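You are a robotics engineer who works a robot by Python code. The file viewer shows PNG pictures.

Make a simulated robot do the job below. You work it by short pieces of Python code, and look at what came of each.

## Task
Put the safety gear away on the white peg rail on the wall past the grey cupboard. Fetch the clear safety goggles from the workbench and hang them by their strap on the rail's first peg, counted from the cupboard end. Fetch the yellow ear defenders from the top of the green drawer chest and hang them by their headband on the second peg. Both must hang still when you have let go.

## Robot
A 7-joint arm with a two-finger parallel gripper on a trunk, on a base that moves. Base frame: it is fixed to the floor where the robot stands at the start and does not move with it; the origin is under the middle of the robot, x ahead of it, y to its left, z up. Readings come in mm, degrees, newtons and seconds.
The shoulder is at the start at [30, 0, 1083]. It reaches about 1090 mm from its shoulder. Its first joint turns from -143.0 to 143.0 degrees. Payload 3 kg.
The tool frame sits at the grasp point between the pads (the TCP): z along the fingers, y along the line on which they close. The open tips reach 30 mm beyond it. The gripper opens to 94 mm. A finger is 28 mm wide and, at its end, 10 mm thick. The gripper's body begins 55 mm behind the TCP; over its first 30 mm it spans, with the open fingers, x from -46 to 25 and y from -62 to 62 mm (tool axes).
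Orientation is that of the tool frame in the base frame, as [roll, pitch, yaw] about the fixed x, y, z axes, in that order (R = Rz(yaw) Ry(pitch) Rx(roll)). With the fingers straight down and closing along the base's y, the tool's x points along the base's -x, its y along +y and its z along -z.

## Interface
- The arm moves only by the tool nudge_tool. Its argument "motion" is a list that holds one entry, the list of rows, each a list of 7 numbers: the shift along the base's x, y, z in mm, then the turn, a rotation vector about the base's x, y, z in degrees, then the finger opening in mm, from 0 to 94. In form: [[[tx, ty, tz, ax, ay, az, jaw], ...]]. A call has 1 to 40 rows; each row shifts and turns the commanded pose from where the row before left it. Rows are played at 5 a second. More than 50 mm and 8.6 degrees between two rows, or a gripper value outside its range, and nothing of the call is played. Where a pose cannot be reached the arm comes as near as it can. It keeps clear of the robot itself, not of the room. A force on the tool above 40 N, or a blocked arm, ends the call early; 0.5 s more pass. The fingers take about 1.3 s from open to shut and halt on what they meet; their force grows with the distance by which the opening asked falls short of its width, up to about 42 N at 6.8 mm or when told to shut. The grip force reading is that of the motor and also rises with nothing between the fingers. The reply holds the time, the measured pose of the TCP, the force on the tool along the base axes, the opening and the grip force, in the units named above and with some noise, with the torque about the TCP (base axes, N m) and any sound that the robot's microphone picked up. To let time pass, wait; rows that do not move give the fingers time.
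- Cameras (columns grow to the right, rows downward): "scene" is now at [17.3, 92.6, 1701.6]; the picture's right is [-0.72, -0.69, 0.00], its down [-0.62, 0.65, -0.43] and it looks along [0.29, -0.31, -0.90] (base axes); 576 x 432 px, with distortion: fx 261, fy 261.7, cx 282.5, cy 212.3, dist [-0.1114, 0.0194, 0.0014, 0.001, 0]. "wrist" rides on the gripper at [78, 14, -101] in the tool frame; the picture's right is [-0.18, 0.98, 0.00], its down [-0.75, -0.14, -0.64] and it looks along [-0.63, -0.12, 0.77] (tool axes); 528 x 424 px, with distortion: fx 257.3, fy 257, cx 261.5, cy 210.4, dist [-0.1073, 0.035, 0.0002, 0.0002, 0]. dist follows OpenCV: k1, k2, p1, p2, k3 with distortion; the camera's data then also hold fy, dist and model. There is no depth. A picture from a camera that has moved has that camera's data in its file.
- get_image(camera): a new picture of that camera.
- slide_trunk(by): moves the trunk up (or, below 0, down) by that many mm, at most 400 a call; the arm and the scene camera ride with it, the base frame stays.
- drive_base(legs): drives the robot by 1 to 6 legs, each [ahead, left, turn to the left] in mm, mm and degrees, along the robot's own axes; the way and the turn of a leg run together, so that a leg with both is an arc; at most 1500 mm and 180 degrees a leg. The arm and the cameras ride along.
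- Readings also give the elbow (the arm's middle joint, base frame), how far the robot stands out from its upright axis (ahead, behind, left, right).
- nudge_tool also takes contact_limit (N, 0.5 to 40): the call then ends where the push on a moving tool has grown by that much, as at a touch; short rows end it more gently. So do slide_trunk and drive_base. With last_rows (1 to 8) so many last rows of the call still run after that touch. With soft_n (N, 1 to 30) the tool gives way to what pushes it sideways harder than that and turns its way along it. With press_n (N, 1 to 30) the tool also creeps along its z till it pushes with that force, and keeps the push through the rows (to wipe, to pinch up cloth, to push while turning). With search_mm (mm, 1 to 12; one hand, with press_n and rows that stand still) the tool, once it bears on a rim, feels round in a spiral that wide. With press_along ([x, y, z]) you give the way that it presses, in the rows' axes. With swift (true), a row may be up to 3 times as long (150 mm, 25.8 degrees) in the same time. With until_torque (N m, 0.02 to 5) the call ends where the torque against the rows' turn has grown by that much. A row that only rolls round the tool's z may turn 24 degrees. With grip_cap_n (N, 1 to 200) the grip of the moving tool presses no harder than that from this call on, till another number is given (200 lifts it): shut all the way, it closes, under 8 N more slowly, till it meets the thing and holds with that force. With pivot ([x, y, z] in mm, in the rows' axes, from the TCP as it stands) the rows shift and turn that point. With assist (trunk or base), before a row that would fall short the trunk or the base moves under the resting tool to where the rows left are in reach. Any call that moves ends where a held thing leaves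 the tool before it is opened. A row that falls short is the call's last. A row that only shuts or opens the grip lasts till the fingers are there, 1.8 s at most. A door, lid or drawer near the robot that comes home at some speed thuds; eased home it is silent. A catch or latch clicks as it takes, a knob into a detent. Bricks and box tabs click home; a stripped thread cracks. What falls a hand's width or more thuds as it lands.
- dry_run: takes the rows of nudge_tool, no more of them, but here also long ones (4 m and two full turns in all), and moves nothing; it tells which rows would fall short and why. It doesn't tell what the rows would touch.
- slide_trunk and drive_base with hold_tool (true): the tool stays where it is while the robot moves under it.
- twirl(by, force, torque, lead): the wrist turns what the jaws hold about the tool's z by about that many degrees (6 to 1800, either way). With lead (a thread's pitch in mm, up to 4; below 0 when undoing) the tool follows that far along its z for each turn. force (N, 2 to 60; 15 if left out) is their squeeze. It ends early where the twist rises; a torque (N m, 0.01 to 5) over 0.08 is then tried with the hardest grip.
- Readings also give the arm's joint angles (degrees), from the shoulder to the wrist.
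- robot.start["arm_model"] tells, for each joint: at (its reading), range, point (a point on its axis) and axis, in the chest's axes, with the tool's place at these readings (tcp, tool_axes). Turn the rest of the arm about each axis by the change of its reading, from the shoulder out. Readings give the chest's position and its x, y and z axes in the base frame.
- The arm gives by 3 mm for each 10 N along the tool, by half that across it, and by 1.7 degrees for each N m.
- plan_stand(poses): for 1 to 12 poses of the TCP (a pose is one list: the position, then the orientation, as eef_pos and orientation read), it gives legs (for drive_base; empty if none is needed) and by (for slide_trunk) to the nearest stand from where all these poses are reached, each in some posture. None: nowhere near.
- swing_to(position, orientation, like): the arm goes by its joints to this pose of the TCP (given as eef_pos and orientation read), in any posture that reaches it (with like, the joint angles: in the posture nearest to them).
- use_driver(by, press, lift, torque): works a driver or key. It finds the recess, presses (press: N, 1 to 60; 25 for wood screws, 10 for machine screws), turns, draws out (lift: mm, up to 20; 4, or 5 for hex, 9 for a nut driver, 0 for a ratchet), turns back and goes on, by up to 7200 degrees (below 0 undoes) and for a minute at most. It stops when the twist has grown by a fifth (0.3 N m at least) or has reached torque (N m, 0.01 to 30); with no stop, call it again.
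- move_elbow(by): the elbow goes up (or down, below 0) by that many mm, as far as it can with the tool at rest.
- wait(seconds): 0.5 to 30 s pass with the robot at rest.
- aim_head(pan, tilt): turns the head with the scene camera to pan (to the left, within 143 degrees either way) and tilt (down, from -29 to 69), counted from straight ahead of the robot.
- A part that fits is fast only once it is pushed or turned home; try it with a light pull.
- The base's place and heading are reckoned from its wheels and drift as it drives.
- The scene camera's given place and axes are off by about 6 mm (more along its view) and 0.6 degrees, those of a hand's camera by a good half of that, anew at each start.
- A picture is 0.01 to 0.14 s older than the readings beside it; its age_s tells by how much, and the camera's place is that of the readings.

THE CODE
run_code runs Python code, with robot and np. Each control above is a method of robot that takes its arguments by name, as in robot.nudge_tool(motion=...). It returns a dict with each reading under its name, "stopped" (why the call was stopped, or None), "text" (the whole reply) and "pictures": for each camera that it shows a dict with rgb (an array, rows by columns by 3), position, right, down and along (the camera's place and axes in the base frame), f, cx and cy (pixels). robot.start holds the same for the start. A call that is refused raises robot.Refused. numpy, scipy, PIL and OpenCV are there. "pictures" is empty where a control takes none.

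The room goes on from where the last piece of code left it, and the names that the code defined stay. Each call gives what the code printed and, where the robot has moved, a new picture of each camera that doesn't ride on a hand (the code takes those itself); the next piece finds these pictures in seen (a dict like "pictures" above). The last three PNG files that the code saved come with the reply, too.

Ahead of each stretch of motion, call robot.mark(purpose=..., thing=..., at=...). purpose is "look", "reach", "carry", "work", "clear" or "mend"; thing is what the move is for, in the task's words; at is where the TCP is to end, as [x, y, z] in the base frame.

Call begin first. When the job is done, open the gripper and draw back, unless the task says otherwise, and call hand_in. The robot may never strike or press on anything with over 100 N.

Request:
begin()

```text
The code runs in /workdir/runs/start0.
clock: 0.0
eef_pos: [480.6, -222.3, 1164.7]
orientation: [179.9, -0.1, -180.0]
ft_force: [-0.4, -0.4, 0.3]
torque: [0.0, 0.01, -0.04]
gripper_width: 94.0
grip_force: 0.1
joint angles: [24.5, 9.4, 1.8, 22.4, -3.5, 20.7, -24.6]
elbow: [310.7, -145.8, 1536.6]
trunk travel left (down, up): [-175.0, 215.0]
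robot x, y, heading: [1.2, -4.3, -0.2]
stands out: [546.0, 265.0, 235.0, 283.0]
chest position: [3.2, -2.0, 1166.8]
chest axes: [[1.0, 0.0, -0.002], [0.0, 1.0, 0.0008], [0.002, -0.0008, 1.0]]
head pan, tilt: [-46.4, 64.7]
at 0 s; pictures: scene
```

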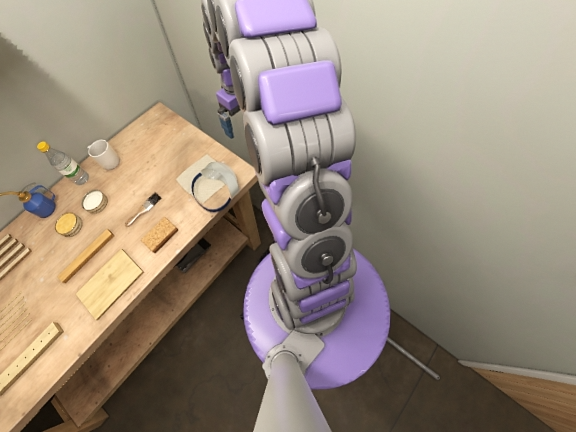

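```python
import pprint
s=robot.start
for k,v in s.items():
    if k!='pictures': print(k, v)
for k,v in s['pictures'].items():
    print(k,{a:b for a,b in v.items() if a!='rgb'})
from PIL import Image
def save(p,name,sc=2):
    im=Image.fromarray(p['rgb']); im=im.resize((im.width*sc,im.height*sc),Image.LANCZOS); im.save(name)
r=robot.get_image(camera='wrist'); w0=r['pictures']['wrist']; save(w0,'w.png')
print({a:b for a,b in w0.items() if a!='rgb'})
s0=robot.get_image(camera='scene')['pictures']['scene']; save(s0,'s.png')
```

```text
stopped None
text clock: 0.0
eef_pos: [480.6, -222.3, 1164.7]
orientation: [179.9, -0.1, -180.0]
ft_force: [-0.4, -0.4, 0.3]
torque: [0.0, 0.01, -0.04]
gripper_width: 94.0
grip_force: 0.1
joint angles: [24.5, 9.4, 1.8, 22.4, -3.5, 20.7, -24.6]
elbow: [310.7, -145.8, 1536.6]
trunk travel left (down, up): [-175.0, 215.0]
robot x, y, heading: [1.2, -4.3, -0.2]
stands out: [546.0, 265.0, 235.0, 283.0]
chest position: [3.2, -2.0, 1166.8]
chest axes: [[1.0, 0.0, -0.002], [0.0, 1.0, 0.0008], [0.002, -0.0008, 1.0]]
head pan, tilt: [-46.4, 64.7]
clock 0.0
eef_pos [480.6, -222.3, 1164.7]
orientation [179.9, -0.1, -180.0]
ft_force [-0.4, -0.4, 0.3]
torque [0.0, 0.01, -0.04]
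gripper_width 94.0
grip_force 0.1
joint angles [24.5, 9.4, 1.8, 22.4, -3.5, 20.7, -24.6]
elbow [310.7, -145.8, 1536.6]
trunk travel left (down, up) [-175.0, 215.0]
robot x, y, heading [1.2, -4.3, -0.2]
stands out [546.0, 265.0, 235.0, 283.0]
chest position [3.2, -2.0, 1166.8]
chest axes [[1.0, 0.0, -0.002], [0.0, 1.0, 0.0008], [0.002, -0.0008, 1.0]]
head pan, tilt [-46.4, 64.7]
arm_model {'at': [24.48, 9.4, 1.78, 22.4, -3.51, 20.72, -24.58], 'range': [[-141.0, 141.0], [-24.0, 37.0], [-36.0, 36.0], [-17.0, 37.0], [-164.0, 164.0], [-39.0, 39.0], [-172.0, 172.0]], 'point': [[27.8, 0.9, -84.1], [57.5, -12.7, 132.8], [115.0, -41.2, 253.1], [307.7, -143.0, 370.1], [362.6, -168.1, 338.4], [475.0, -219.2, 195.4], [475.2, -219.3, 135.4]], 'axis': [[0.002, -0.0008, -1.0], [1.2432, 2.7303, 0.0003], [1.606, -0.7312, -0.9414], [1.7611, 3.5847, 0.2201], [0.8058, -0.3673, -0.4645], [1.2456, 2.7292, 0.0025], [0.003, -0.0005, -1.0]], 'slides': [False, False, False, False, False, False, False], 'tcp': [475.6, -219.3, 0.4], 'tool_axes': [[-1.0, -0.0008, -0.003], [-0.0008, 1.0, -0.0005], [0.003, -0.0005, -1.0]]}
scene {'position': array([  17.3,   92.6, 1701.6]), 'right': array([-0.724 , -0.6898,  0.0009]), 'down': array([-0.6243,  0.6547, -0.4262]), 'along': array([ 0.2934, -0.3092, -0.9046]), 'f': 261.0, 'cx': 282.5, 'cy': 212.3, 'fy': 261.7, 'dist': array([-0.1114,  0.0194,  0.0014,  0.001 ,  0.    ]), 'model': 'radial', 'age_s': 0.094}
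wrist {'position': array([ 402.1, -206.3, 1267.2]), 'right': array([0.1833, 0.983 , 0.003 ]), 'down': array([ 0.7541, -0.1425,  0.6411]), 'along': array([ 0.6307, -0.1153, -0.7674]), 'f': 257.3, 'cx': 261.5, 'cy': 210.4, 'fy': 257.0, 'dist': array([-0.1073,  0.035 ,  0.0002,  0.0002,  0.    ]), 'model': 'radial', 'age_s': 0.1}
{'position': array([ 402.1, -206.3, 1267.2]), 'right': array([0.1833, 0.983 , 0.003 ]), 'down': array([ 0.7541, -0.1425,  0.6411]), 'along': array([ 0.6307, -0.1153, -0.7674]), 'f': 257.3, 'cx': 261.5, 'cy': 210.4, 'fy': 257.0, 'dist': array([-0.1073,  0.035 ,  0.0002,  0.0002,  0.    ]), 'model': 'radial', 'age_s': 0.1}
at 0 s; pictures: w.png, s.png
```

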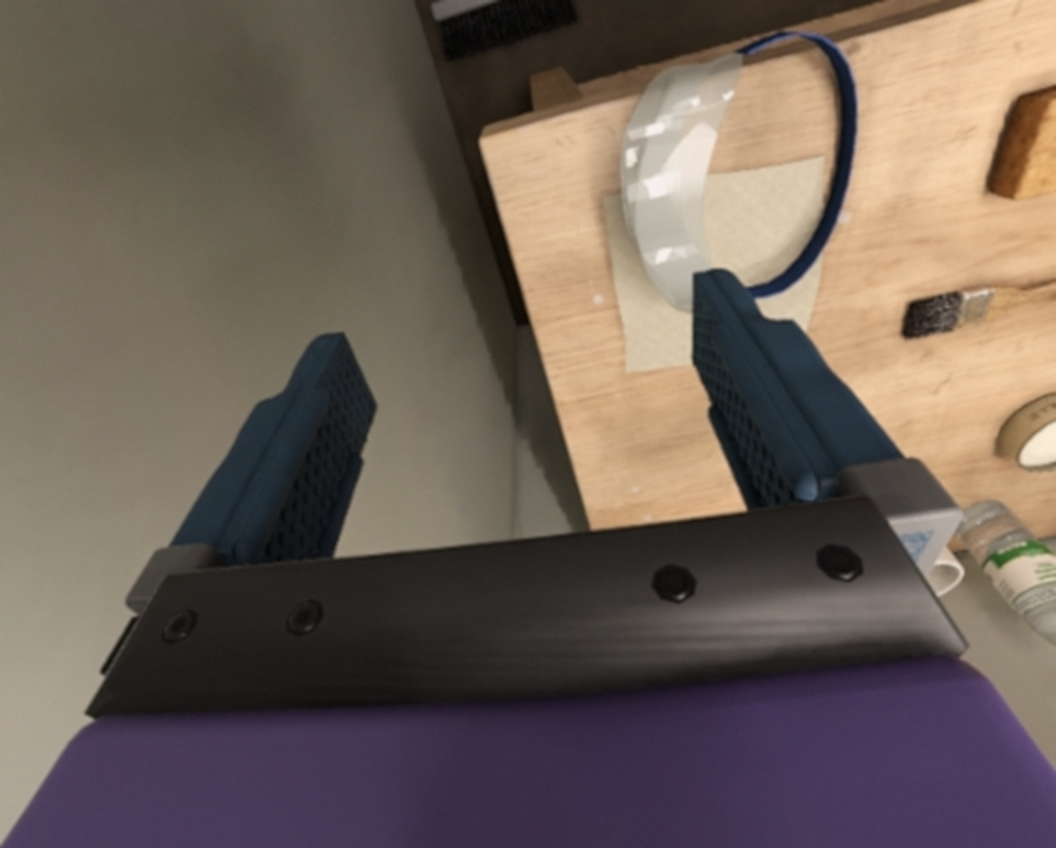

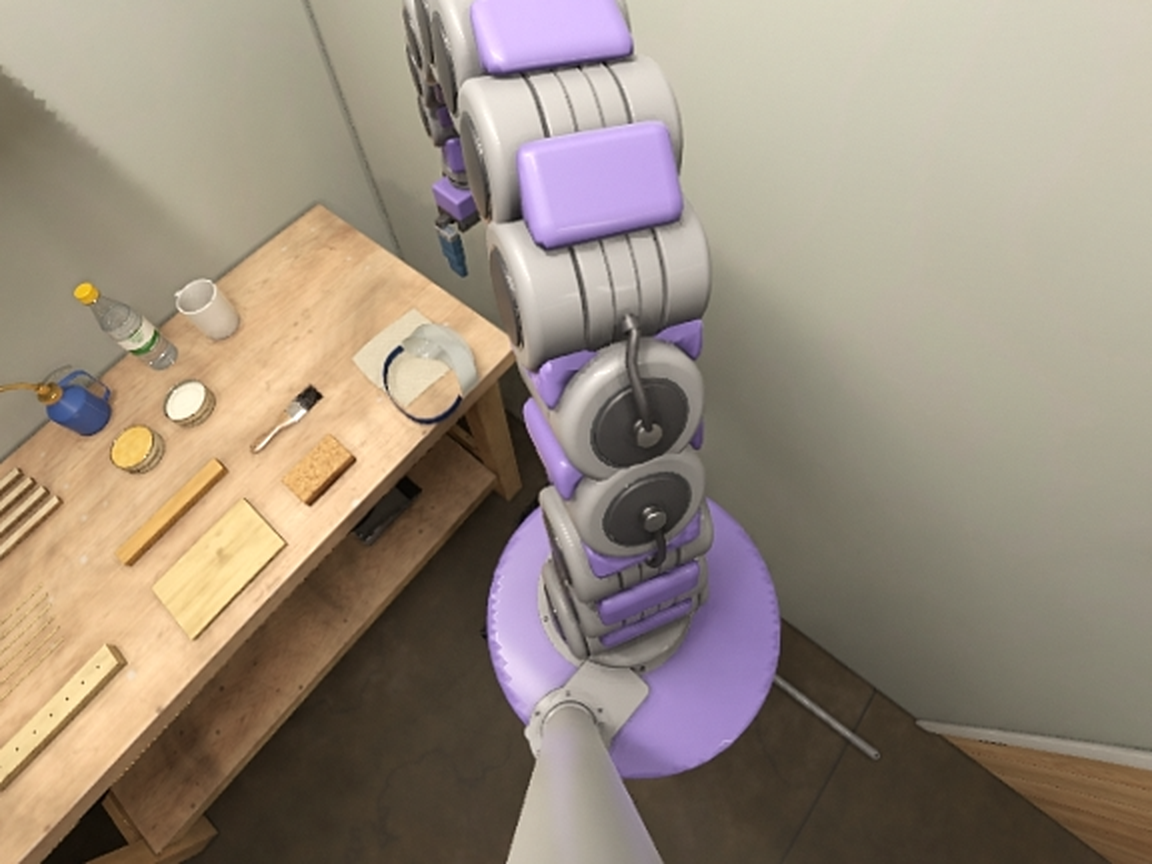

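```python
import cv2
from scipy.spatial.transform import Rotation as Rot
np.set_printoptions(precision=1,suppress=True)
def K(p): return np.array([[p['f'],0,p['cx']],[0,p.get('fy',p['f']),p['cy']],[0,0,1.]])
def Rm(p): return np.array([p['right'],p['down'],p['along']],float).T
def ray(p,u,v):
    x=cv2.undistortPointsIter(np.array([[[u,v]]],float),K(p),np.array(p['dist'],float),None,None,(3,100,1e-9))[0,0]
    d=Rm(p)@np.array([x[0],x[1],1.]); return d/np.linalg.norm(d)
def onz(p,u,v,z):
    d=ray(p,u,v); o=np.array(p['position']); return o+d*(z-o[2])/d[2]
def proj(p,X):
    X=np.atleast_2d(np.array(X,float)); c=(X-np.array(p['position']))@Rm(p)
    return cv2.projectPoints(c,np.zeros(3),np.zeros(3),K(p),np.array(p['dist'],float))[0][:,0]
def tri(*obs):
    A=np.zeros((3,3));b=np.zeros(3)
    for p,u,v in obs:
        d=ray(p,u,v);M=np.eye(3)-np.outer(d,d);A+=M;b+=M@np.array(p['position'])
    X=np.linalg.solve(A,b)
    return X,[np.round(proj(p,X)[0]-[u,v],1) for p,u,v in obs]
def crop(p,name,u0,v0,u1,v1,sc=6):
    from PIL import ImageDraw
    im=Image.fromarray(p['rgb']).crop((u0,v0,u1,v1)).resize(((u1-u0)*sc,(v1-v0)*sc),Image.BICUBIC)
    d=ImageDraw.Draw(im)
    st=10 if sc>=5 else 20
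    for u in range((u0//st+1)*st,u1,st):
        x=(u-u0+.5)*sc; d.line([(x,0),(x,8)],fill=(255,0,0)); d.text((x-8,9),str(u),fill=(255,0,0))
    for v in range((v0//st+1)*st,v1,st):
        y=(v-v0+.5)*sc; d.line([(0,y),(8,y)],fill=(255,0,0)); d.text((10,y-5),str(v),fill=(255,0,0))
    im.save(name)
def img(c): return robot.get_image(camera=c)['pictures'][c]
robot.mark(purpose='look',thing='peg rail, grey cupboard and green drawer chest',at=[480.6,-222.3,1164.7])
r=robot.aim_head(pan=55,tilt=28); print(r['text'])
s1=img('scene'); save(s1,'s1.png')
```

```text
clock: 2.2
eef_pos: [480.9, -222.3, 1165.0]
orientation: [179.9, -0.1, -180.0]
ft_force: [-0.4, 0.2, 0.7]
torque: [0.03, -0.02, 0.01]
gripper_width: 94.0
grip_force: 0.1
joint angles: [24.5, 9.4, 1.8, 22.4, -3.5, 20.8, -24.6]
elbow: [310.7, -145.8, 1536.6]
trunk travel left (down, up): [-175.0, 215.0]
robot x, y, heading: [1.2, -4.3, -0.2]
stands out: [547.0, 265.0, 268.0, 283.0]
chest position: [3.2, -1.9, 1166.8]
chest axes: [[1.0, 0.0, -0.002], [0.0, 1.0, 0.0007], [0.002, -0.0007, 1.0]]
head pan, tilt: [55.0, 28.1]
at 2 s; pictures: scene, s1.png
```

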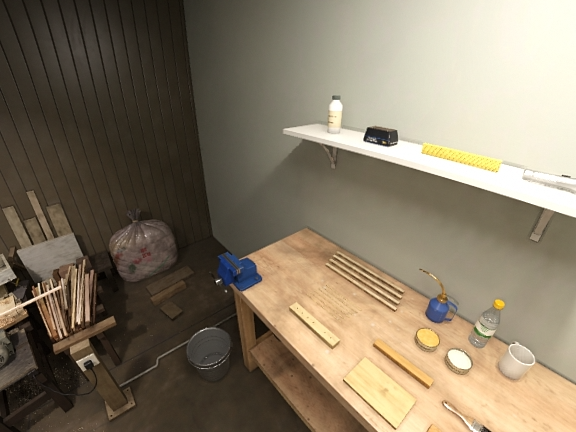

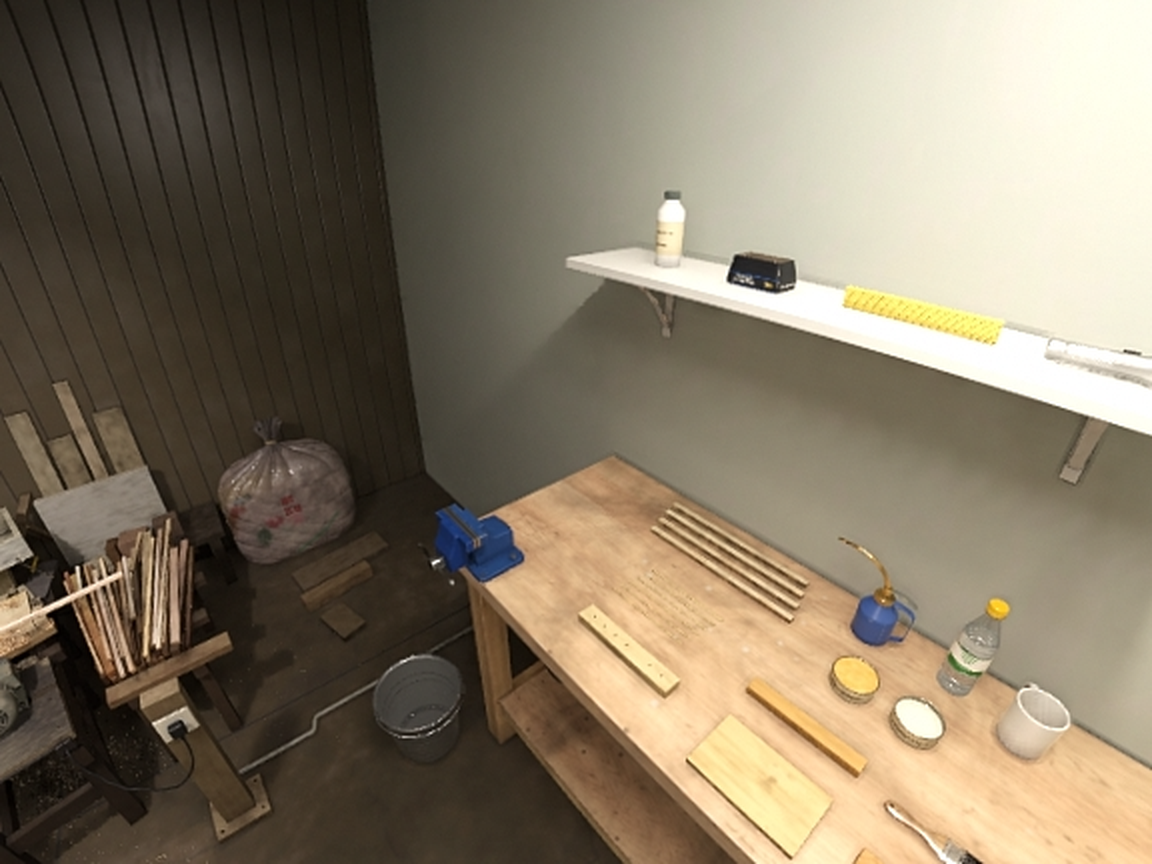

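```python
r=robot.aim_head(pan=140,tilt=25); 
s2=img('scene'); save(s2,'s2.png'); print({a:b for a,b in s2.items() if a!='rgb'})
```

```text
{'position': array([-101.2,  201.3, 1760.1]), 'right': array([ 0.6,  0.8, -0. ]), 'down': array([ 0.3, -0.3, -0.9]), 'along': array([-0.7,  0.6, -0.4]), 'f': 261.0, 'cx': 282.5, 'cy': 212.3, 'fy': 261.7, 'dist': array([-0.1,  0. ,  0. ,  0. ,  0. ]), 'model': 'radial', 'age_s': 0.096}
at 4 s; pictures: scene, s2.png
```

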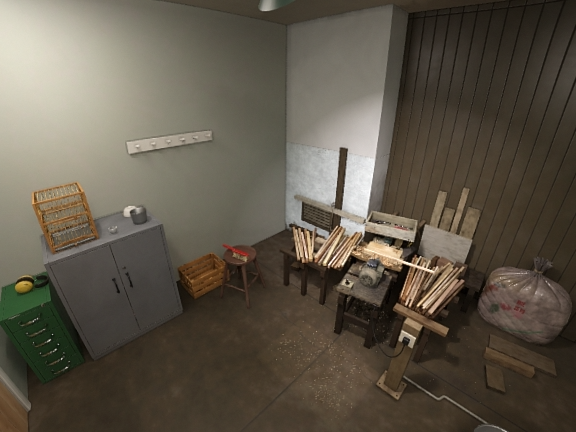

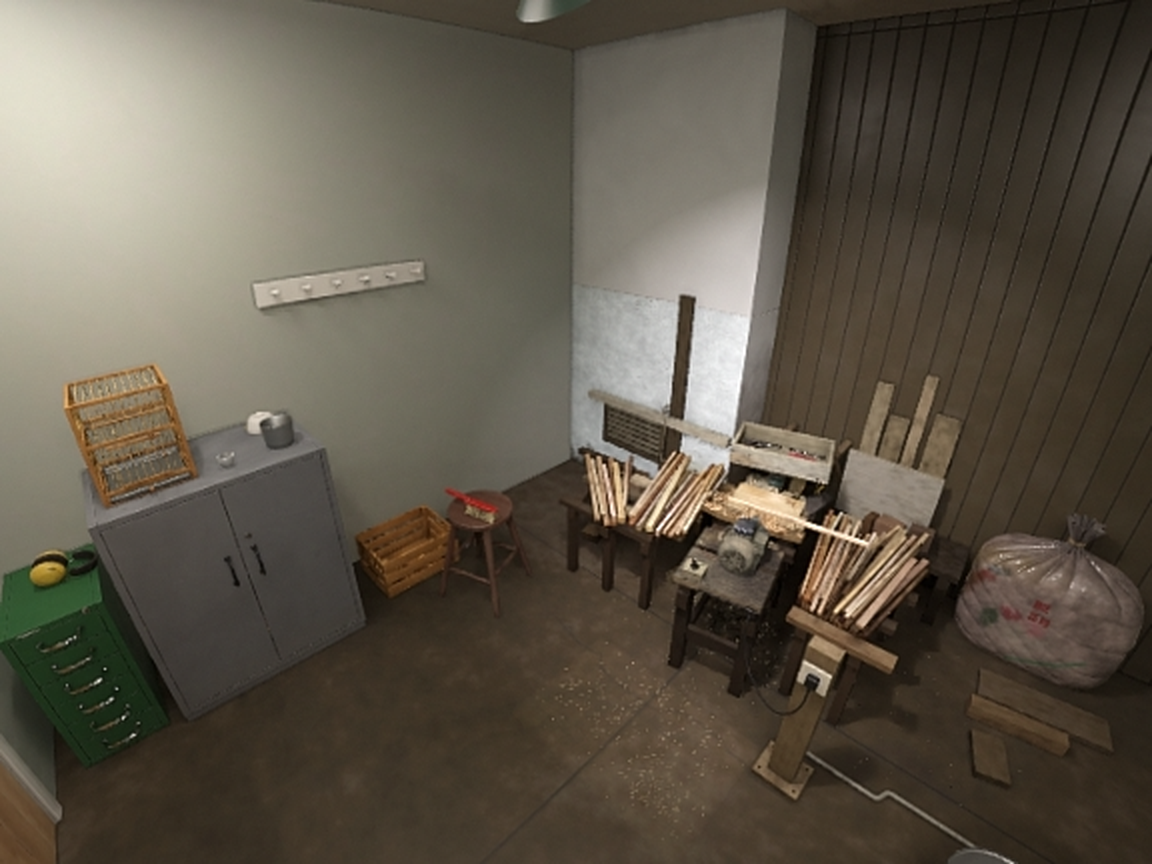

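```python
np.set_printoptions(precision=3,suppress=True)
for n,(u,v) in dict(cupL=(188,720),cupR=(366,625),chestL=(85,767),chestR=(168,725),stool1=(498,615),stool2=(443,597),stool3=(531,575),crate=(390,600),crate2=(360,562),corner=(572,458),saw1=(572,571),saw2=(643,608),saw3=(676,667),saw4=(737,696),post=(797,799),post2=(753,768),wall=(56,810),wall2=(540,476)).items():
    print(n,onz(s2,u/2-.25,v/2-.25,0).round())
for n,(u,v) in dict(leg=(507,500),wall=(790,620),door=(920,722),rod=(878,757)).items():
    print(n,onz(s0,u/2-.25,v/2-.25,0).round())
crop(s2,'a.png',110,115,230,170,8)
crop(s2,'b.png',0,250,80,330,10)
crop(s0,'c.png',165,140,265,225,10)
```

```text
cupL [-1911.  -152.     0.]
cupR [-1964.   593.     0.]
chestL [-1921.  -495.     0.]
chestR [-1933.  -221.    -0.]
stool1 [-1646.  1094.     0.]
stool2 [-1907.   954.     0.]
stool3 [-1768.  1372.     0.]
crate [-2047.   745.     0.]
crate2 [-2409.   734.     0.]
corner [-2564.  2324.     0.]
saw1 [-1660.  1548.    -0.]
saw2 [-1252.  1631.     0.]
saw3 [-936. 1486.    0.]
saw4 [-688. 1555.    0.]
post [-321. 1366.    0.]
post2 [-481. 1351.    0.]
wall [-1800.  -574.    -0.]
wall2 [-2511.  1999.     0.]
leg [ 520. -150.    0.]
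wall [-411. -487.    0.]
door [-898. -513.    0.]
rod [-846. -344.    0.]
at 4 s; pictures: a.png, b.png, c.png
```

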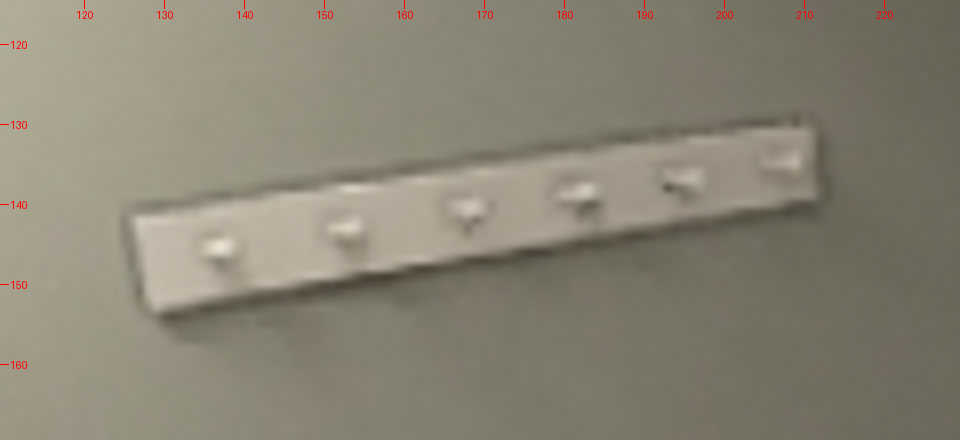

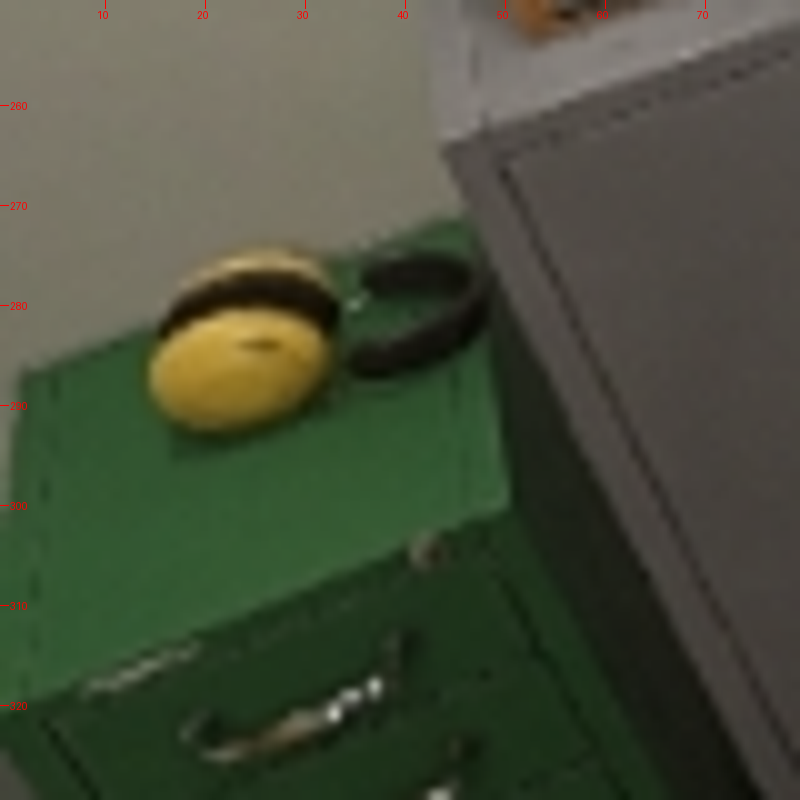

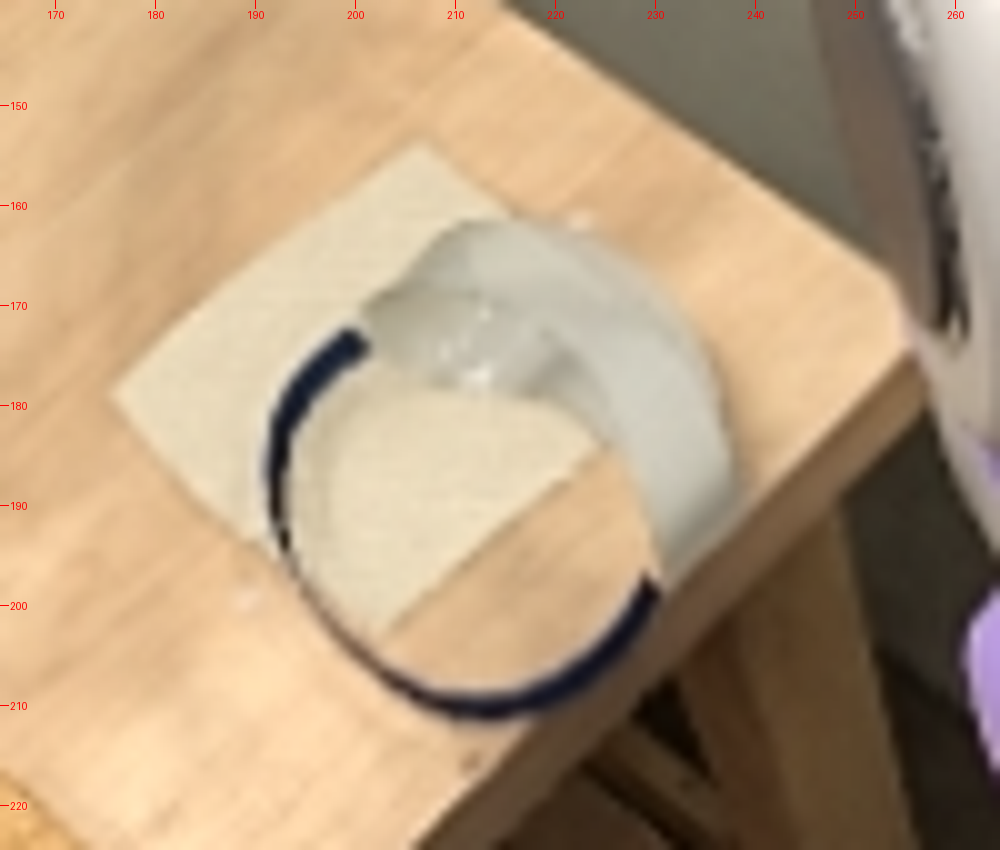

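```python
crop(w0,'a.png',230,0,440,200,5)
print('cloth c1',tri((s0,206.3,153.5),(w0,313,186)))
print('cloth c3',tri((s0,202.5,203.5),(w0,412,77.7)))
print('spot',tri((s0,222.3,161.3),(w0,299,149.3)))
print('spot2',tri((s0,189,199.3),(w0,422.3,108.5)))
print('strap end near',tri((s0,229.5,198),(w0,369.5,25)))
print('strap end far',tri((s0,200,173.5),(w0,376,145)))
```

```text
cloth c1 (array([ 672.508, -162.704,  890.196]), [array([-0.1, -0.1]), array([-0.1, -0.3])])
cloth c3 (array([512.043, -13.955, 889.05 ]), [array([-0.6, -0.3]), array([-0.8, -1.5])])
spot (array([ 595.666, -180.805,  891.997]), [array([-0.2, -0.1]), array([-0.3, -0.4])])
spot2 (array([559.754,   9.095, 889.933]), [array([-0.3, -0.2]), array([-0.4, -0.9])])
strap end near (array([437.855, -87.742, 922.912]), [array([-0.1, -0. ]), array([-0.2, -0.3])])
strap end far (array([582.09 , -76.398, 938.596]), [array([-0.4, -0.3]), array([-0.5, -1.2])])
at 4 s; pictures: a.png
```

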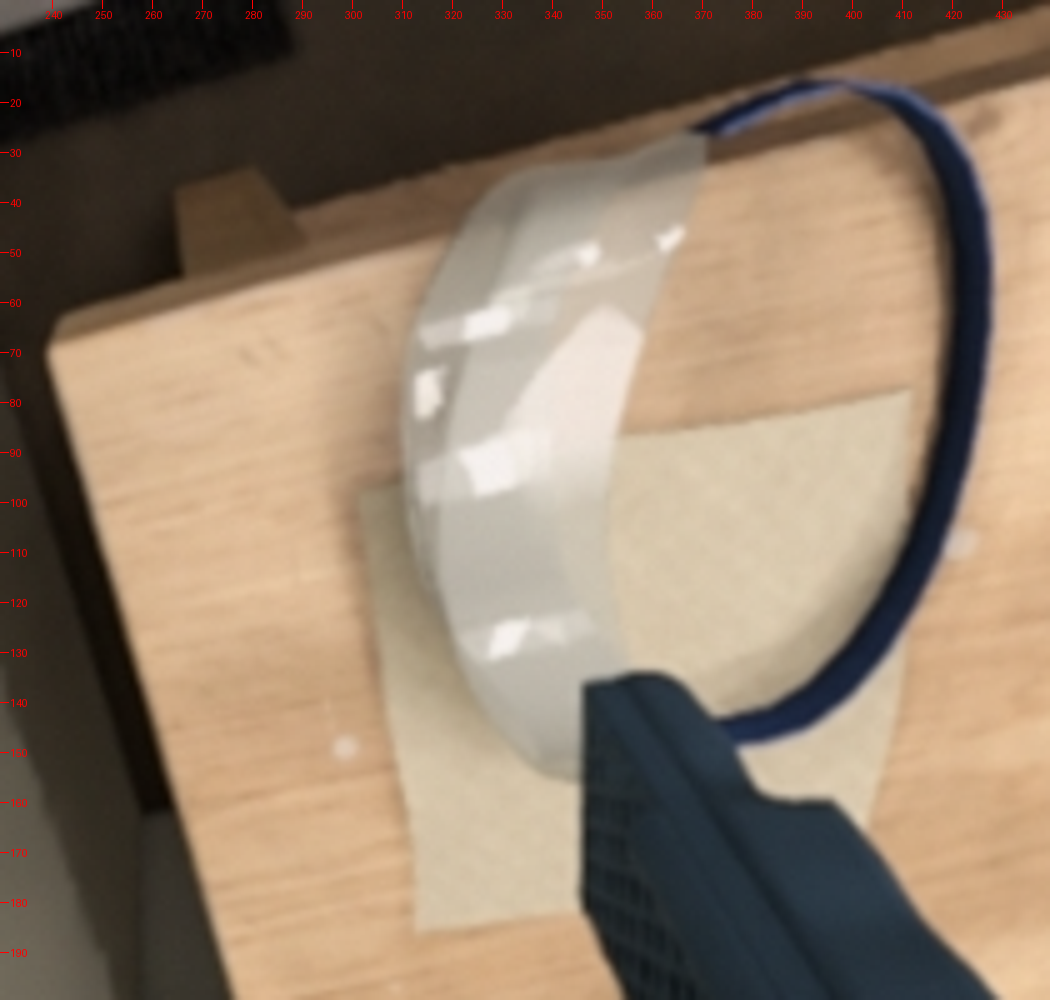

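```python
import matplotlib
matplotlib.use('Agg')
import matplotlib.pyplot as plt
def ortho(p,z,x0,x1,y0,y1,res=0.3):
    xs=np.arange(x1,x0,-res); ys=np.arange(y1,y0,-res)
    X,Y=np.meshgrid(xs,ys,indexing='ij')
    P=np.stack([X.ravel(),Y.ravel(),np.full(X.size,z)],1)
    uv=proj(p,P).reshape(X.shape+(2,)).astype(np.float32)
    return cv2.remap(p['rgb'],uv[...,0],uv[...,1],cv2.INTER_CUBIC)
def showortho(items,box,name,res=0.4):
    fig,ax=plt.subplots(1,len(items),figsize=(7*len(items),7),squeeze=False)
    for a,(p,z) in zip(ax[0],items):
        a.imshow(ortho(p,z,*box,res=res),extent=[box[3],box[2],box[0],box[1]]); a.set_title(f'z={z}'); a.grid(alpha=.3); a.set_xlabel('y'); a.set_ylabel('x')
    plt.tight_layout(); plt.savefig(name,dpi=90); plt.close()
showortho([(s0,922),(w0,922)],(400,640,-190,50),'a.png')
showortho([(s0,952),(w0,952)],(400,640,-190,50),'b.png')
def onplane(p,u,v,P0,n):
    d=ray(p,u,v);o=np.array(p['position']);return o+d*((np.array(P0)-o)@n)/(d@n)
n=np.array([.997,.071,0])
for u,v in [(137,145.5),(153,143),(168,140.7),(182,138.7),(195,136.7),(207.5,134.5)]:
    print(onplane(s2,u,v,[-2400,600,0],n).round())
print(onplane(s2,162.5,223.5,[-1964,593,0],n),onplane(s2,50.5,300.5,[-1933,-221,0],n))
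```

```text
Traceback (most recent call last):
  File "code6", line 2, in <module>
    import matplotlib
ModuleNotFoundError: No module named 'matplotlib'
at 4 s; pictures: none, as the robot has not moved
```

```python
from PIL import ImageDraw
def planeview(p,O,U,V,u0,u1,v0,v1,res=0.4,grid=20):
    # picture right = U, picture up = V
    O,U,V=[np.array(a,float) for a in (O,U,V)]
    us=np.arange(u0,u1,res); vs=np.arange(v1,v0,-res)
    VV,UU=np.meshgrid(vs,us,indexing='ij')
    P=O+UU.reshape(-1,1)*U+VV.reshape(-1,1)*V
    uv=proj(p,P).reshape(UU.shape+(2,)).astype(np.float32)
    im=Image.fromarray(cv2.remap(p['rgb'],uv[...,0],uv[...,1],cv2.INTER_CUBIC)); d=ImageDraw.Draw(im,'RGBA')
    for u in range(int(np.ceil(u0/grid))*grid,int(u1),grid):
        x=(u-u0)/res; d.line([(x,0),(x,im.height)],fill=(255,0,0,50)); d.text((x+1,1),str(u),fill=(255,0,0))
    for v in range(int(np.ceil(v0/grid))*grid,int(v1),grid):
        y=(v1-v)/res; d.line([(0,y),(im.width,y)],fill=(255,0,0,50)); d.text((1,y),str(v),fill=(255,0,0))
    return im
def hcat(ims,name):
    W=sum(i.width for i in ims)+5*len(ims); o=Image.new('RGB',(W,max(i.height for i in ims))); x=0
    for i in ims: o.paste(i,(x,0)); x+=i.width+5
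    o.save(name)
def top(p,z,x0,x1,y0,y1,**k): return planeview(p,[0,0,z],[1,0,0],[0,1,0],x0,x1,y0,y1,**k)
hcat([top(s0,922,400,640,-190,50),top(w0,922,400,640,-190,50)],'a.png')
hcat([top(s0,952,400,640,-190,50),top(w0,952,400,640,-190,50)],'b.png')
def onplane(p,u,v,P0,n):
    d=ray(p,u,v);o=np.array(p['position']);return o+d*((np.array(P0)-o)@n)/(d@n)
n=np.array([.997,.071,0])
for u,v in [(137,145.5),(153,143),(168,140.7),(182,138.7),(195,136.7),(207.5,134.5)]:
    print(onplane(s2,u,v,[-2400,600,0],n).round())
print(onplane(s2,162.5,223.5,[-1964,593,0],n),onplane(s2,50.5,300.5,[-1933,-221,0],n))
```

```text
[-2401.   614.  1409.]
[-2410.   743.  1410.]
[-2419.   872.  1410.]
[-2428.   999.  1410.]
[-2437.  1124.  1412.]
[-2446.  1252.  1416.]
[-1964.334   597.686   891.459] [-1933.237  -217.674   614.317]
at 4 s; pictures: a.png, b.png
```

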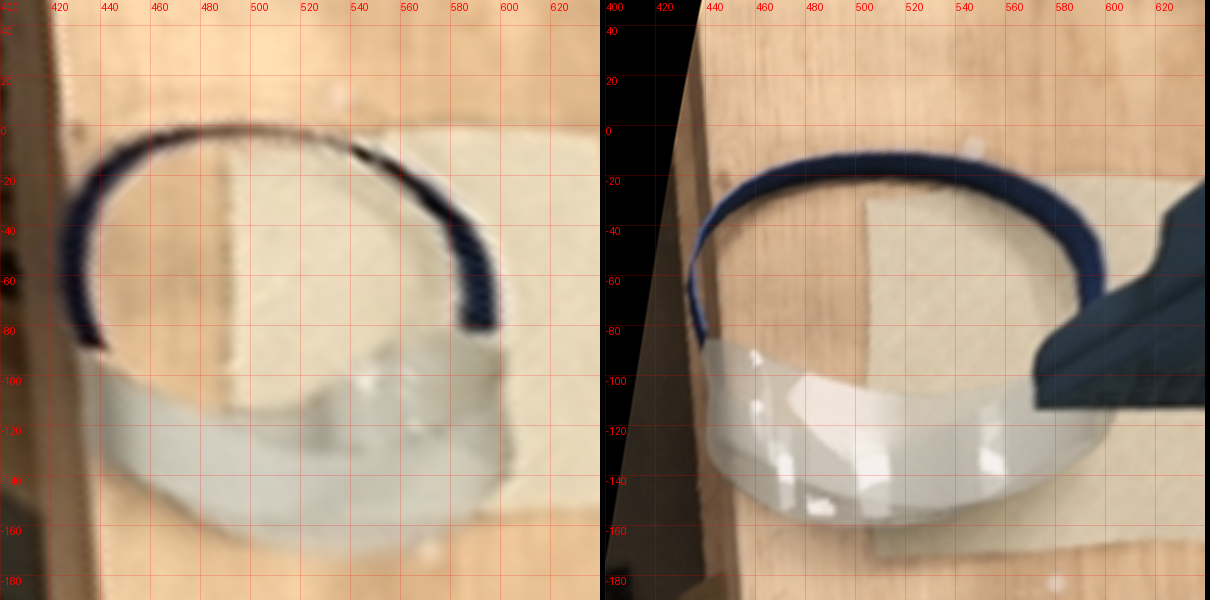

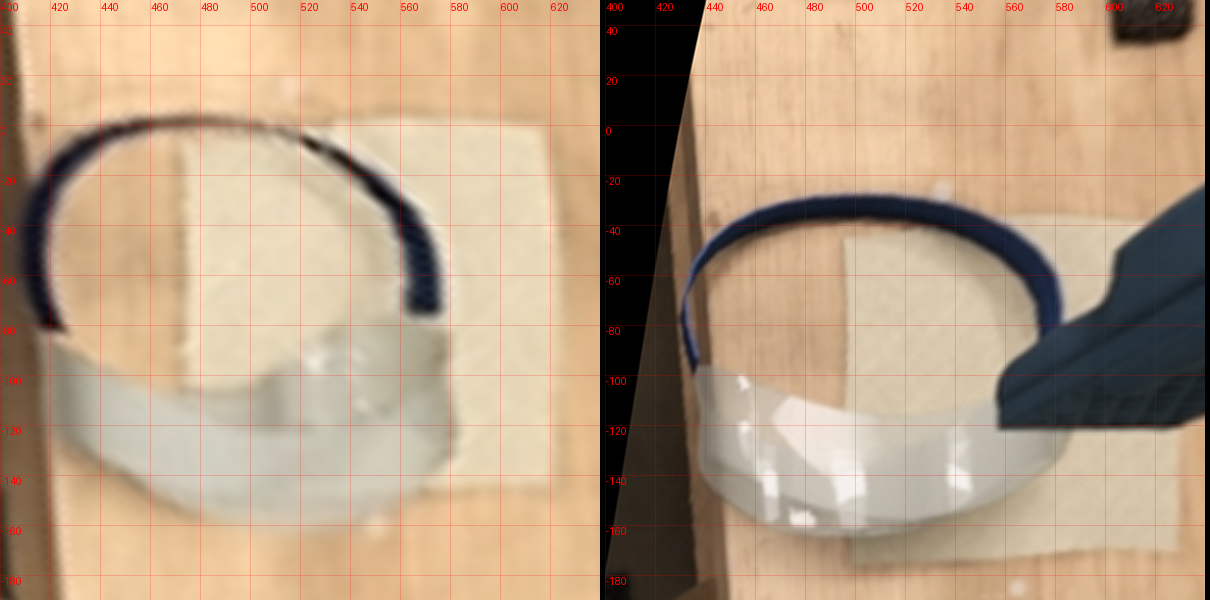

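```python
from scipy.spatial.transform import Slerp
from scipy.interpolate import PchipInterpolator, CubicSpline
last=r
def pose(r=None):
    r=r or last
    return np.array(r['eef_pos'],float),Rot.from_euler('xyz',r['orientation'],degrees=True)
def axes(x=None,y=None,z=None):
    z=np.array(z,float);z/=np.linalg.norm(z)
    if x is not None:
        x=np.array(x,float);x=x-z*(x@z);x/=np.linalg.norm(x);y=np.cross(z,x)
    else:
        y=np.array(y,float);y=y-z*(y@z);y/=np.linalg.norm(y);x=np.cross(y,z)
    return Rot.from_matrix(np.array([x,y,z]).T)
def rows_for(wps,step=35,astep=6.5,jaw0=None,start=None,nmin=2):
    """wps: list of (pos,Rot or None,jaw); one flowing path, eased at both ends"""
    p0,R0=start or pose()
    P=[p0];Rs=[R0];J=[jaw0 if jaw0 is not None else wps[0][2]]
    for p,R,j in wps: P.append(np.array(p,float));Rs.append(R if R is not None else Rs[-1]);J.append(j)
    c=[0]
    for i in range(1,len(P)):
        c.append(c[-1]+max(np.linalg.norm(P[i]-P[i-1])/step,np.degrees((Rs[i]*Rs[i-1].inv()).magnitude())/astep,1e-3))
    c=np.array(c)
    sp=PchipInterpolator(c,np.array(P)) if len(P)>2 else (lambda s:P[0]+np.outer(s/c[-1],P[1]-P[0]))
    sl=Slerp(c,Rot.concatenate(Rs))
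    n=max(nmin,int(np.ceil(c[-1]))+2)
    while True:
        w=np.minimum(1,np.minimum(np.arange(1,n+1),np.arange(n,0,-1))/2.5); s=np.r_[0,np.cumsum(w)]/w.sum()*c[-1]; s[-1]=c[-1]; s=np.clip(s,0,c[-1])
        X=sp(s);Q=sl(s);jj=np.interp(s,c,J)
        rows=[list(map(float,np.r_[X[i+1]-X[i],(Q[i+1]*Q[i].inv()).as_rotvec(degrees=True),jj[i+1]])) for i in range(n)]
        if max(np.linalg.norm(r[:3]) for r in rows)<49 and max(np.linalg.norm(r[3:6]) for r in rows)<8.4: return rows
        n+=1
def brief(r):
    print({k:r[k] for k in ('clock','eef_pos','orientation','ft_force','torque','gripper_width','grip_force','joint angles','elbow','robot x, y, heading','stands out','stopped') if k in r})
def go(rows,**k):
    global last
    last=robot.nudge_tool(motion=[rows],**k); print(last['text']); return last
Rg=axes(x=[-np.cos(np.radians(32)),np.sin(np.radians(32)),0],z=[0,0,-1])
rows=rows_for([([556,-16,1005],Rg,44)],jaw0=94)
print(len(rows),robot.dry_run(motion=[rows])['text'])
robot.mark(purpose='reach',thing='clear safety goggles',at=[556,-16,1005])
last=robot.aim_head(pan=-8,tilt=52)
s3=img('scene'); save(s3,'s.png')
```

```text
10 every row is in reach
at 7 s; pictures: scene, s.png
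```

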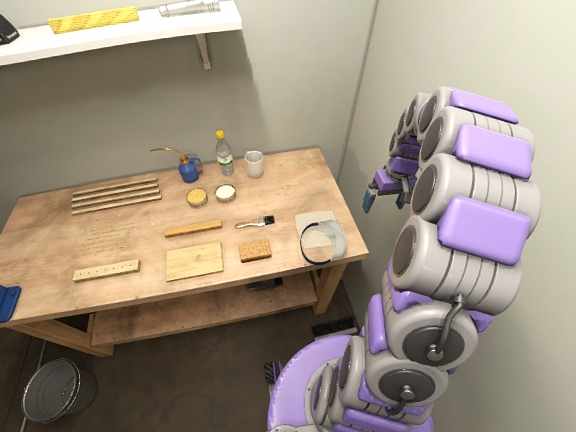

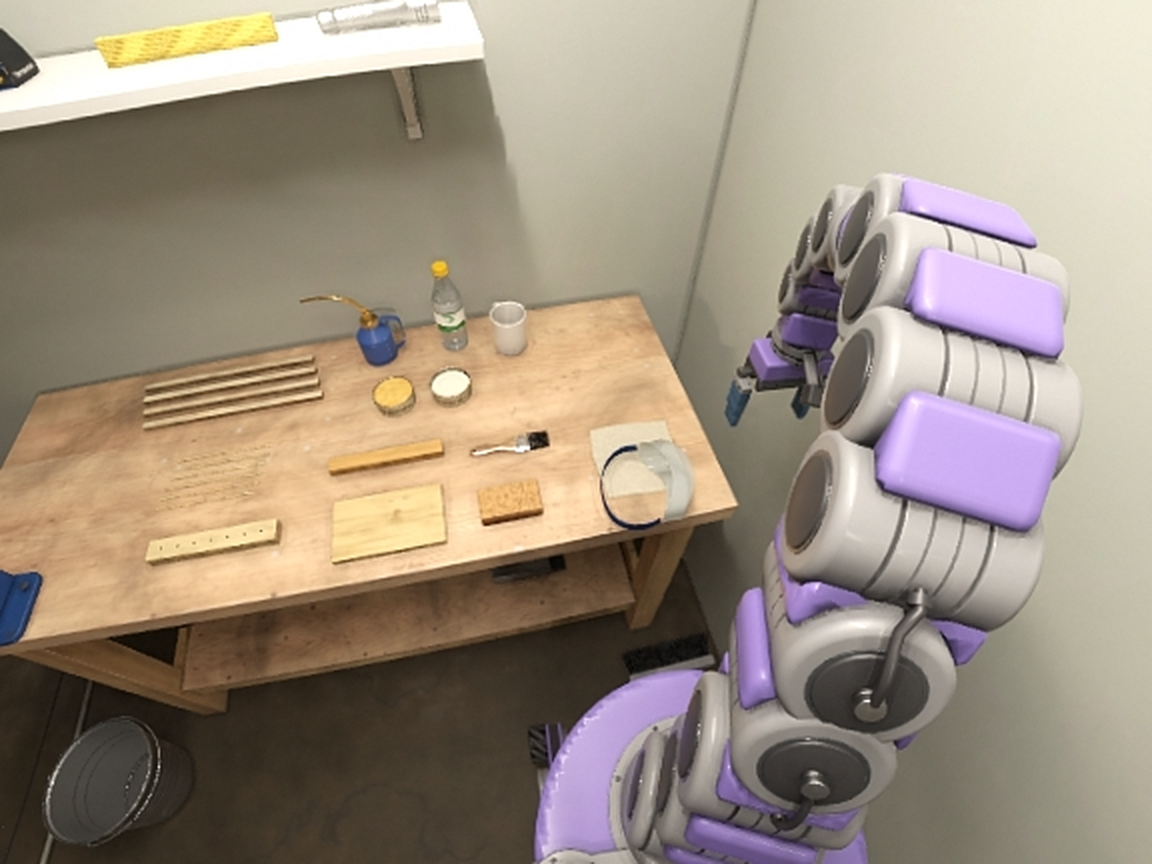

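```python
go(rows)
w1=img('wrist'); save(w1,'w.png')
hcat([top(w0,905,400,640,-190,50),top(w1,905,400,640,-190,50)],'a.png')
```

```text
clock: 10.4
eef_pos: [553.6, -13.9, 1008.1]
orientation: [-179.7, 0.1, 148.1]
ft_force: [0.0, -0.2, 0.2]
torque: [0.01, 0.0, 0.03]
gripper_width: 43.8
grip_force: 0.1
joint angles: [9.3, 14.9, -9.2, 23.3, 19.2, 14.0, 21.2]
elbow: [414.5, 12.3, 1426.8]
joints allow a turn about the tool's z of: [160.0, -220.0]
trunk travel left (down, up): [-175.0, 215.0]
robot x, y, heading: [1.2, -4.3, -0.2]
stands out: [611.0, 265.0, 235.0, 235.0]
chest position: [1.8, 0.8, 1167.7]
chest axes: [[1.0, 0.0, -0.0026], [0.0, 1.0, -0.0005], [0.0026, 0.0005, 1.0]]
head pan, tilt: [-7.9, 52.0]
at 10 s; pictures: scene, w.png, a.png
```

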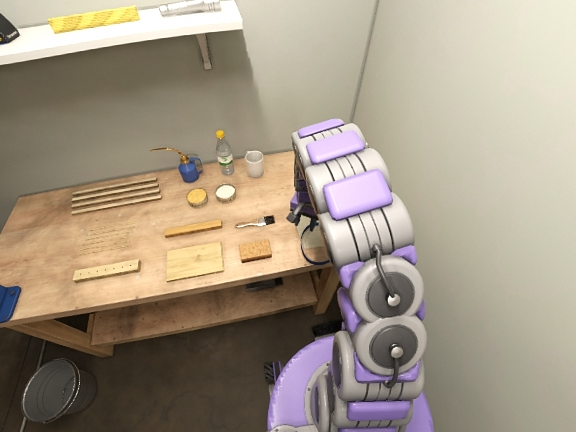

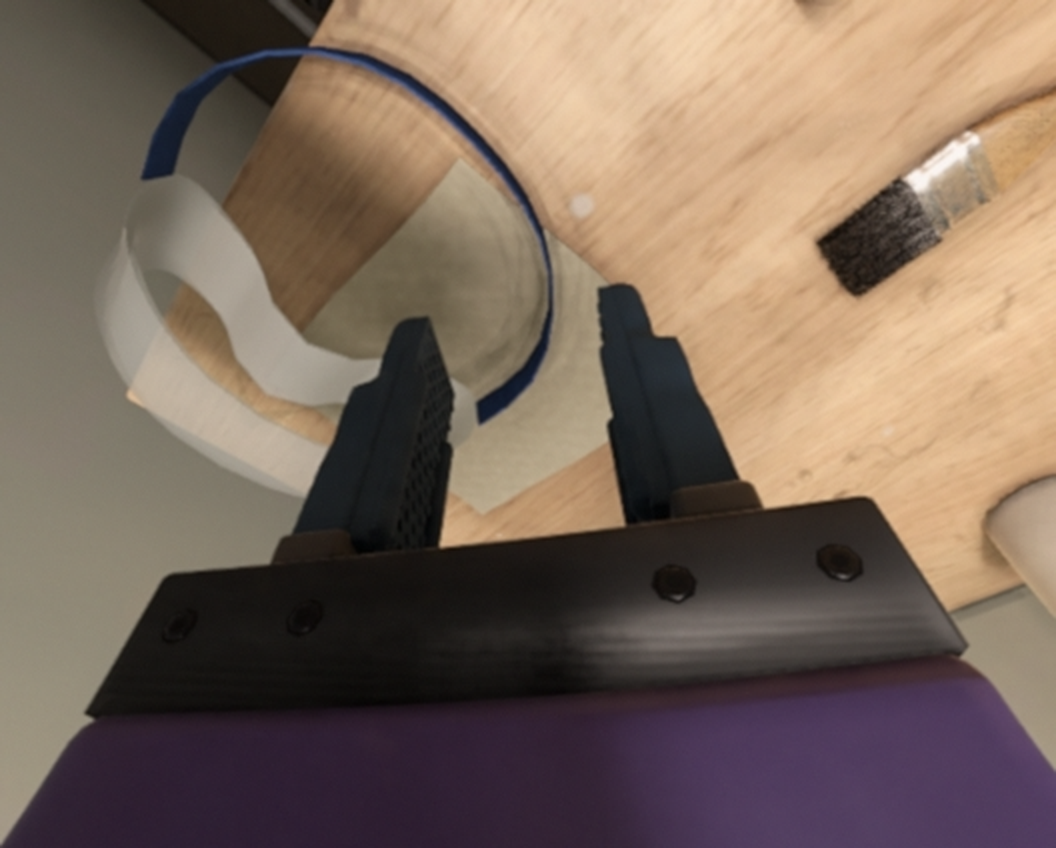

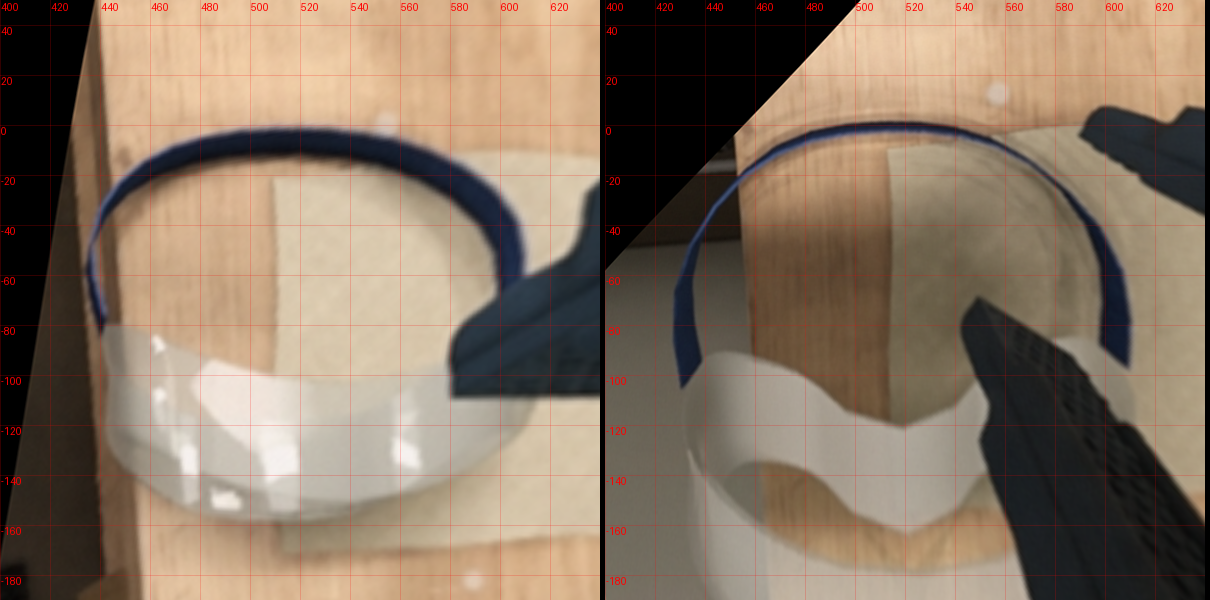

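```python
def bluemask(p):
    a=p['rgb'].astype(float); return (a[...,2]-a[...,0]>12)&(a[...,2]-a[...,1]>14)
def darkness(p):
    a=p['rgb'].astype(np.float32); return np.clip((a[...,2]-a[...,0]+25)/50,0,1)
def samp(D,uv): return cv2.remap(D,uv[:,0].astype(np.float32)[None],uv[:,1].astype(np.float32)[None],cv2.INTER_LINEAR)[0]
C=np.array([517,-70.])
for ang in range(0,181,15):
    e=np.array([np.cos(np.radians(ang)),np.sin(np.radians(ang))])
    out=[]
    for p in (w0,w1,s3):
        D=darkness(p); rr=np.arange(50,105,.25); cs=[]
        for z in (895,915):
            P=np.c_[C+rr[:,None]*e,np.full(len(rr),z)]; d=samp(D,proj(p,P)); d=np.where(d>0.5*d.max(),d,0)
            cs.append((d*rr).sum()/max(d.sum(),1e-9))
        out.append(cs)
    out=np.array(out); sl=(out[:,1]-out[:,0])/20
    dz=(out[1,0]-out[0,0])/(sl[0]-sl[1]); rad=out[1,0]+sl[1]*dz
    print(ang,out.round(1).tolist(),'z',round(895+dz,1),'xy',(C+rad*e).round(1))
print(tri((w0,422.3,108.5),(w1,290.5,103)), tri((w0,412,77.7),(w1,229,79)), tri((w0,313,186),(w1,241.5,257)))
crop(w1,'a.png',180,60,340,270,5)
```

```text
0 [[93.6, 90.6], [91.7, 82.0], [96.4, 83.0]] z 889.3 xy [611.4 -70. ]
15 [[95.5, 82.4], [87.5, 81.7], [92.2, 81.5]] z 917.0 xy [595.3 -49. ]
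30 [[91.8, 76.8], [81.7, 79.1], [84.2, 77.6]] z 911.3 xy [585.9 -30.2]
45 [[82.9, 68.6], [76.1, 96.6], [0.0, 73.5]] z 898.9 xy [573.6 -13.4]
60 [[76.4, 63.2], [71.6, 74.1], [0.0, 0.0]] z 901.1 xy [553.2  -7.3]
75 [[71.2, 59.5], [68.5, 71.9], [0.0, 0.0]] z 898.7 xy [534.9  -3.3]
90 [[69.5, 58.6], [67.1, 71.0], [0.0, 0.0]] z 898.2 xy [517.   -2.3]
105 [[71.1, 60.3], [68.6, 72.6], [0.0, 0.0]] z 898.4 xy [499.1  -3.1]
120 [[75.4, 65.1], [72.4, 75.8], [69.8, 76.5]] z 899.4 xy [480.4  -6.7]
135 [[80.9, 72.6], [76.6, 78.9], [72.8, 81.7]] z 903.2 xy [462.2 -15.2]
150 [[84.9, 80.2], [80.7, 81.5], [73.6, 83.8]] z 910.3 xy [446.6 -29.3]
165 [[82.3, 83.2], [85.3, 82.8], [73.5, 83.5]] z 912.5 xy [436.7 -48.5]
180 [[76.0, 80.0], [88.9, 82.8], [70.3, 78.9]] z 920.5 xy [435.9 -70. ]
(array([561.886,  10.375, 889.147]), [array([-0.1,  0.3]), array([-0.2, -0.4])]) (array([513.874, -13.397, 890.805]), [array([-0. ,  0.1]), array([-0.1, -0.1])]) (array([ 674.823, -162.331,  888.699]), [array([0. , 0.2]), array([-0.2, -0.2])])
at 10 s; pictures: a.png
```

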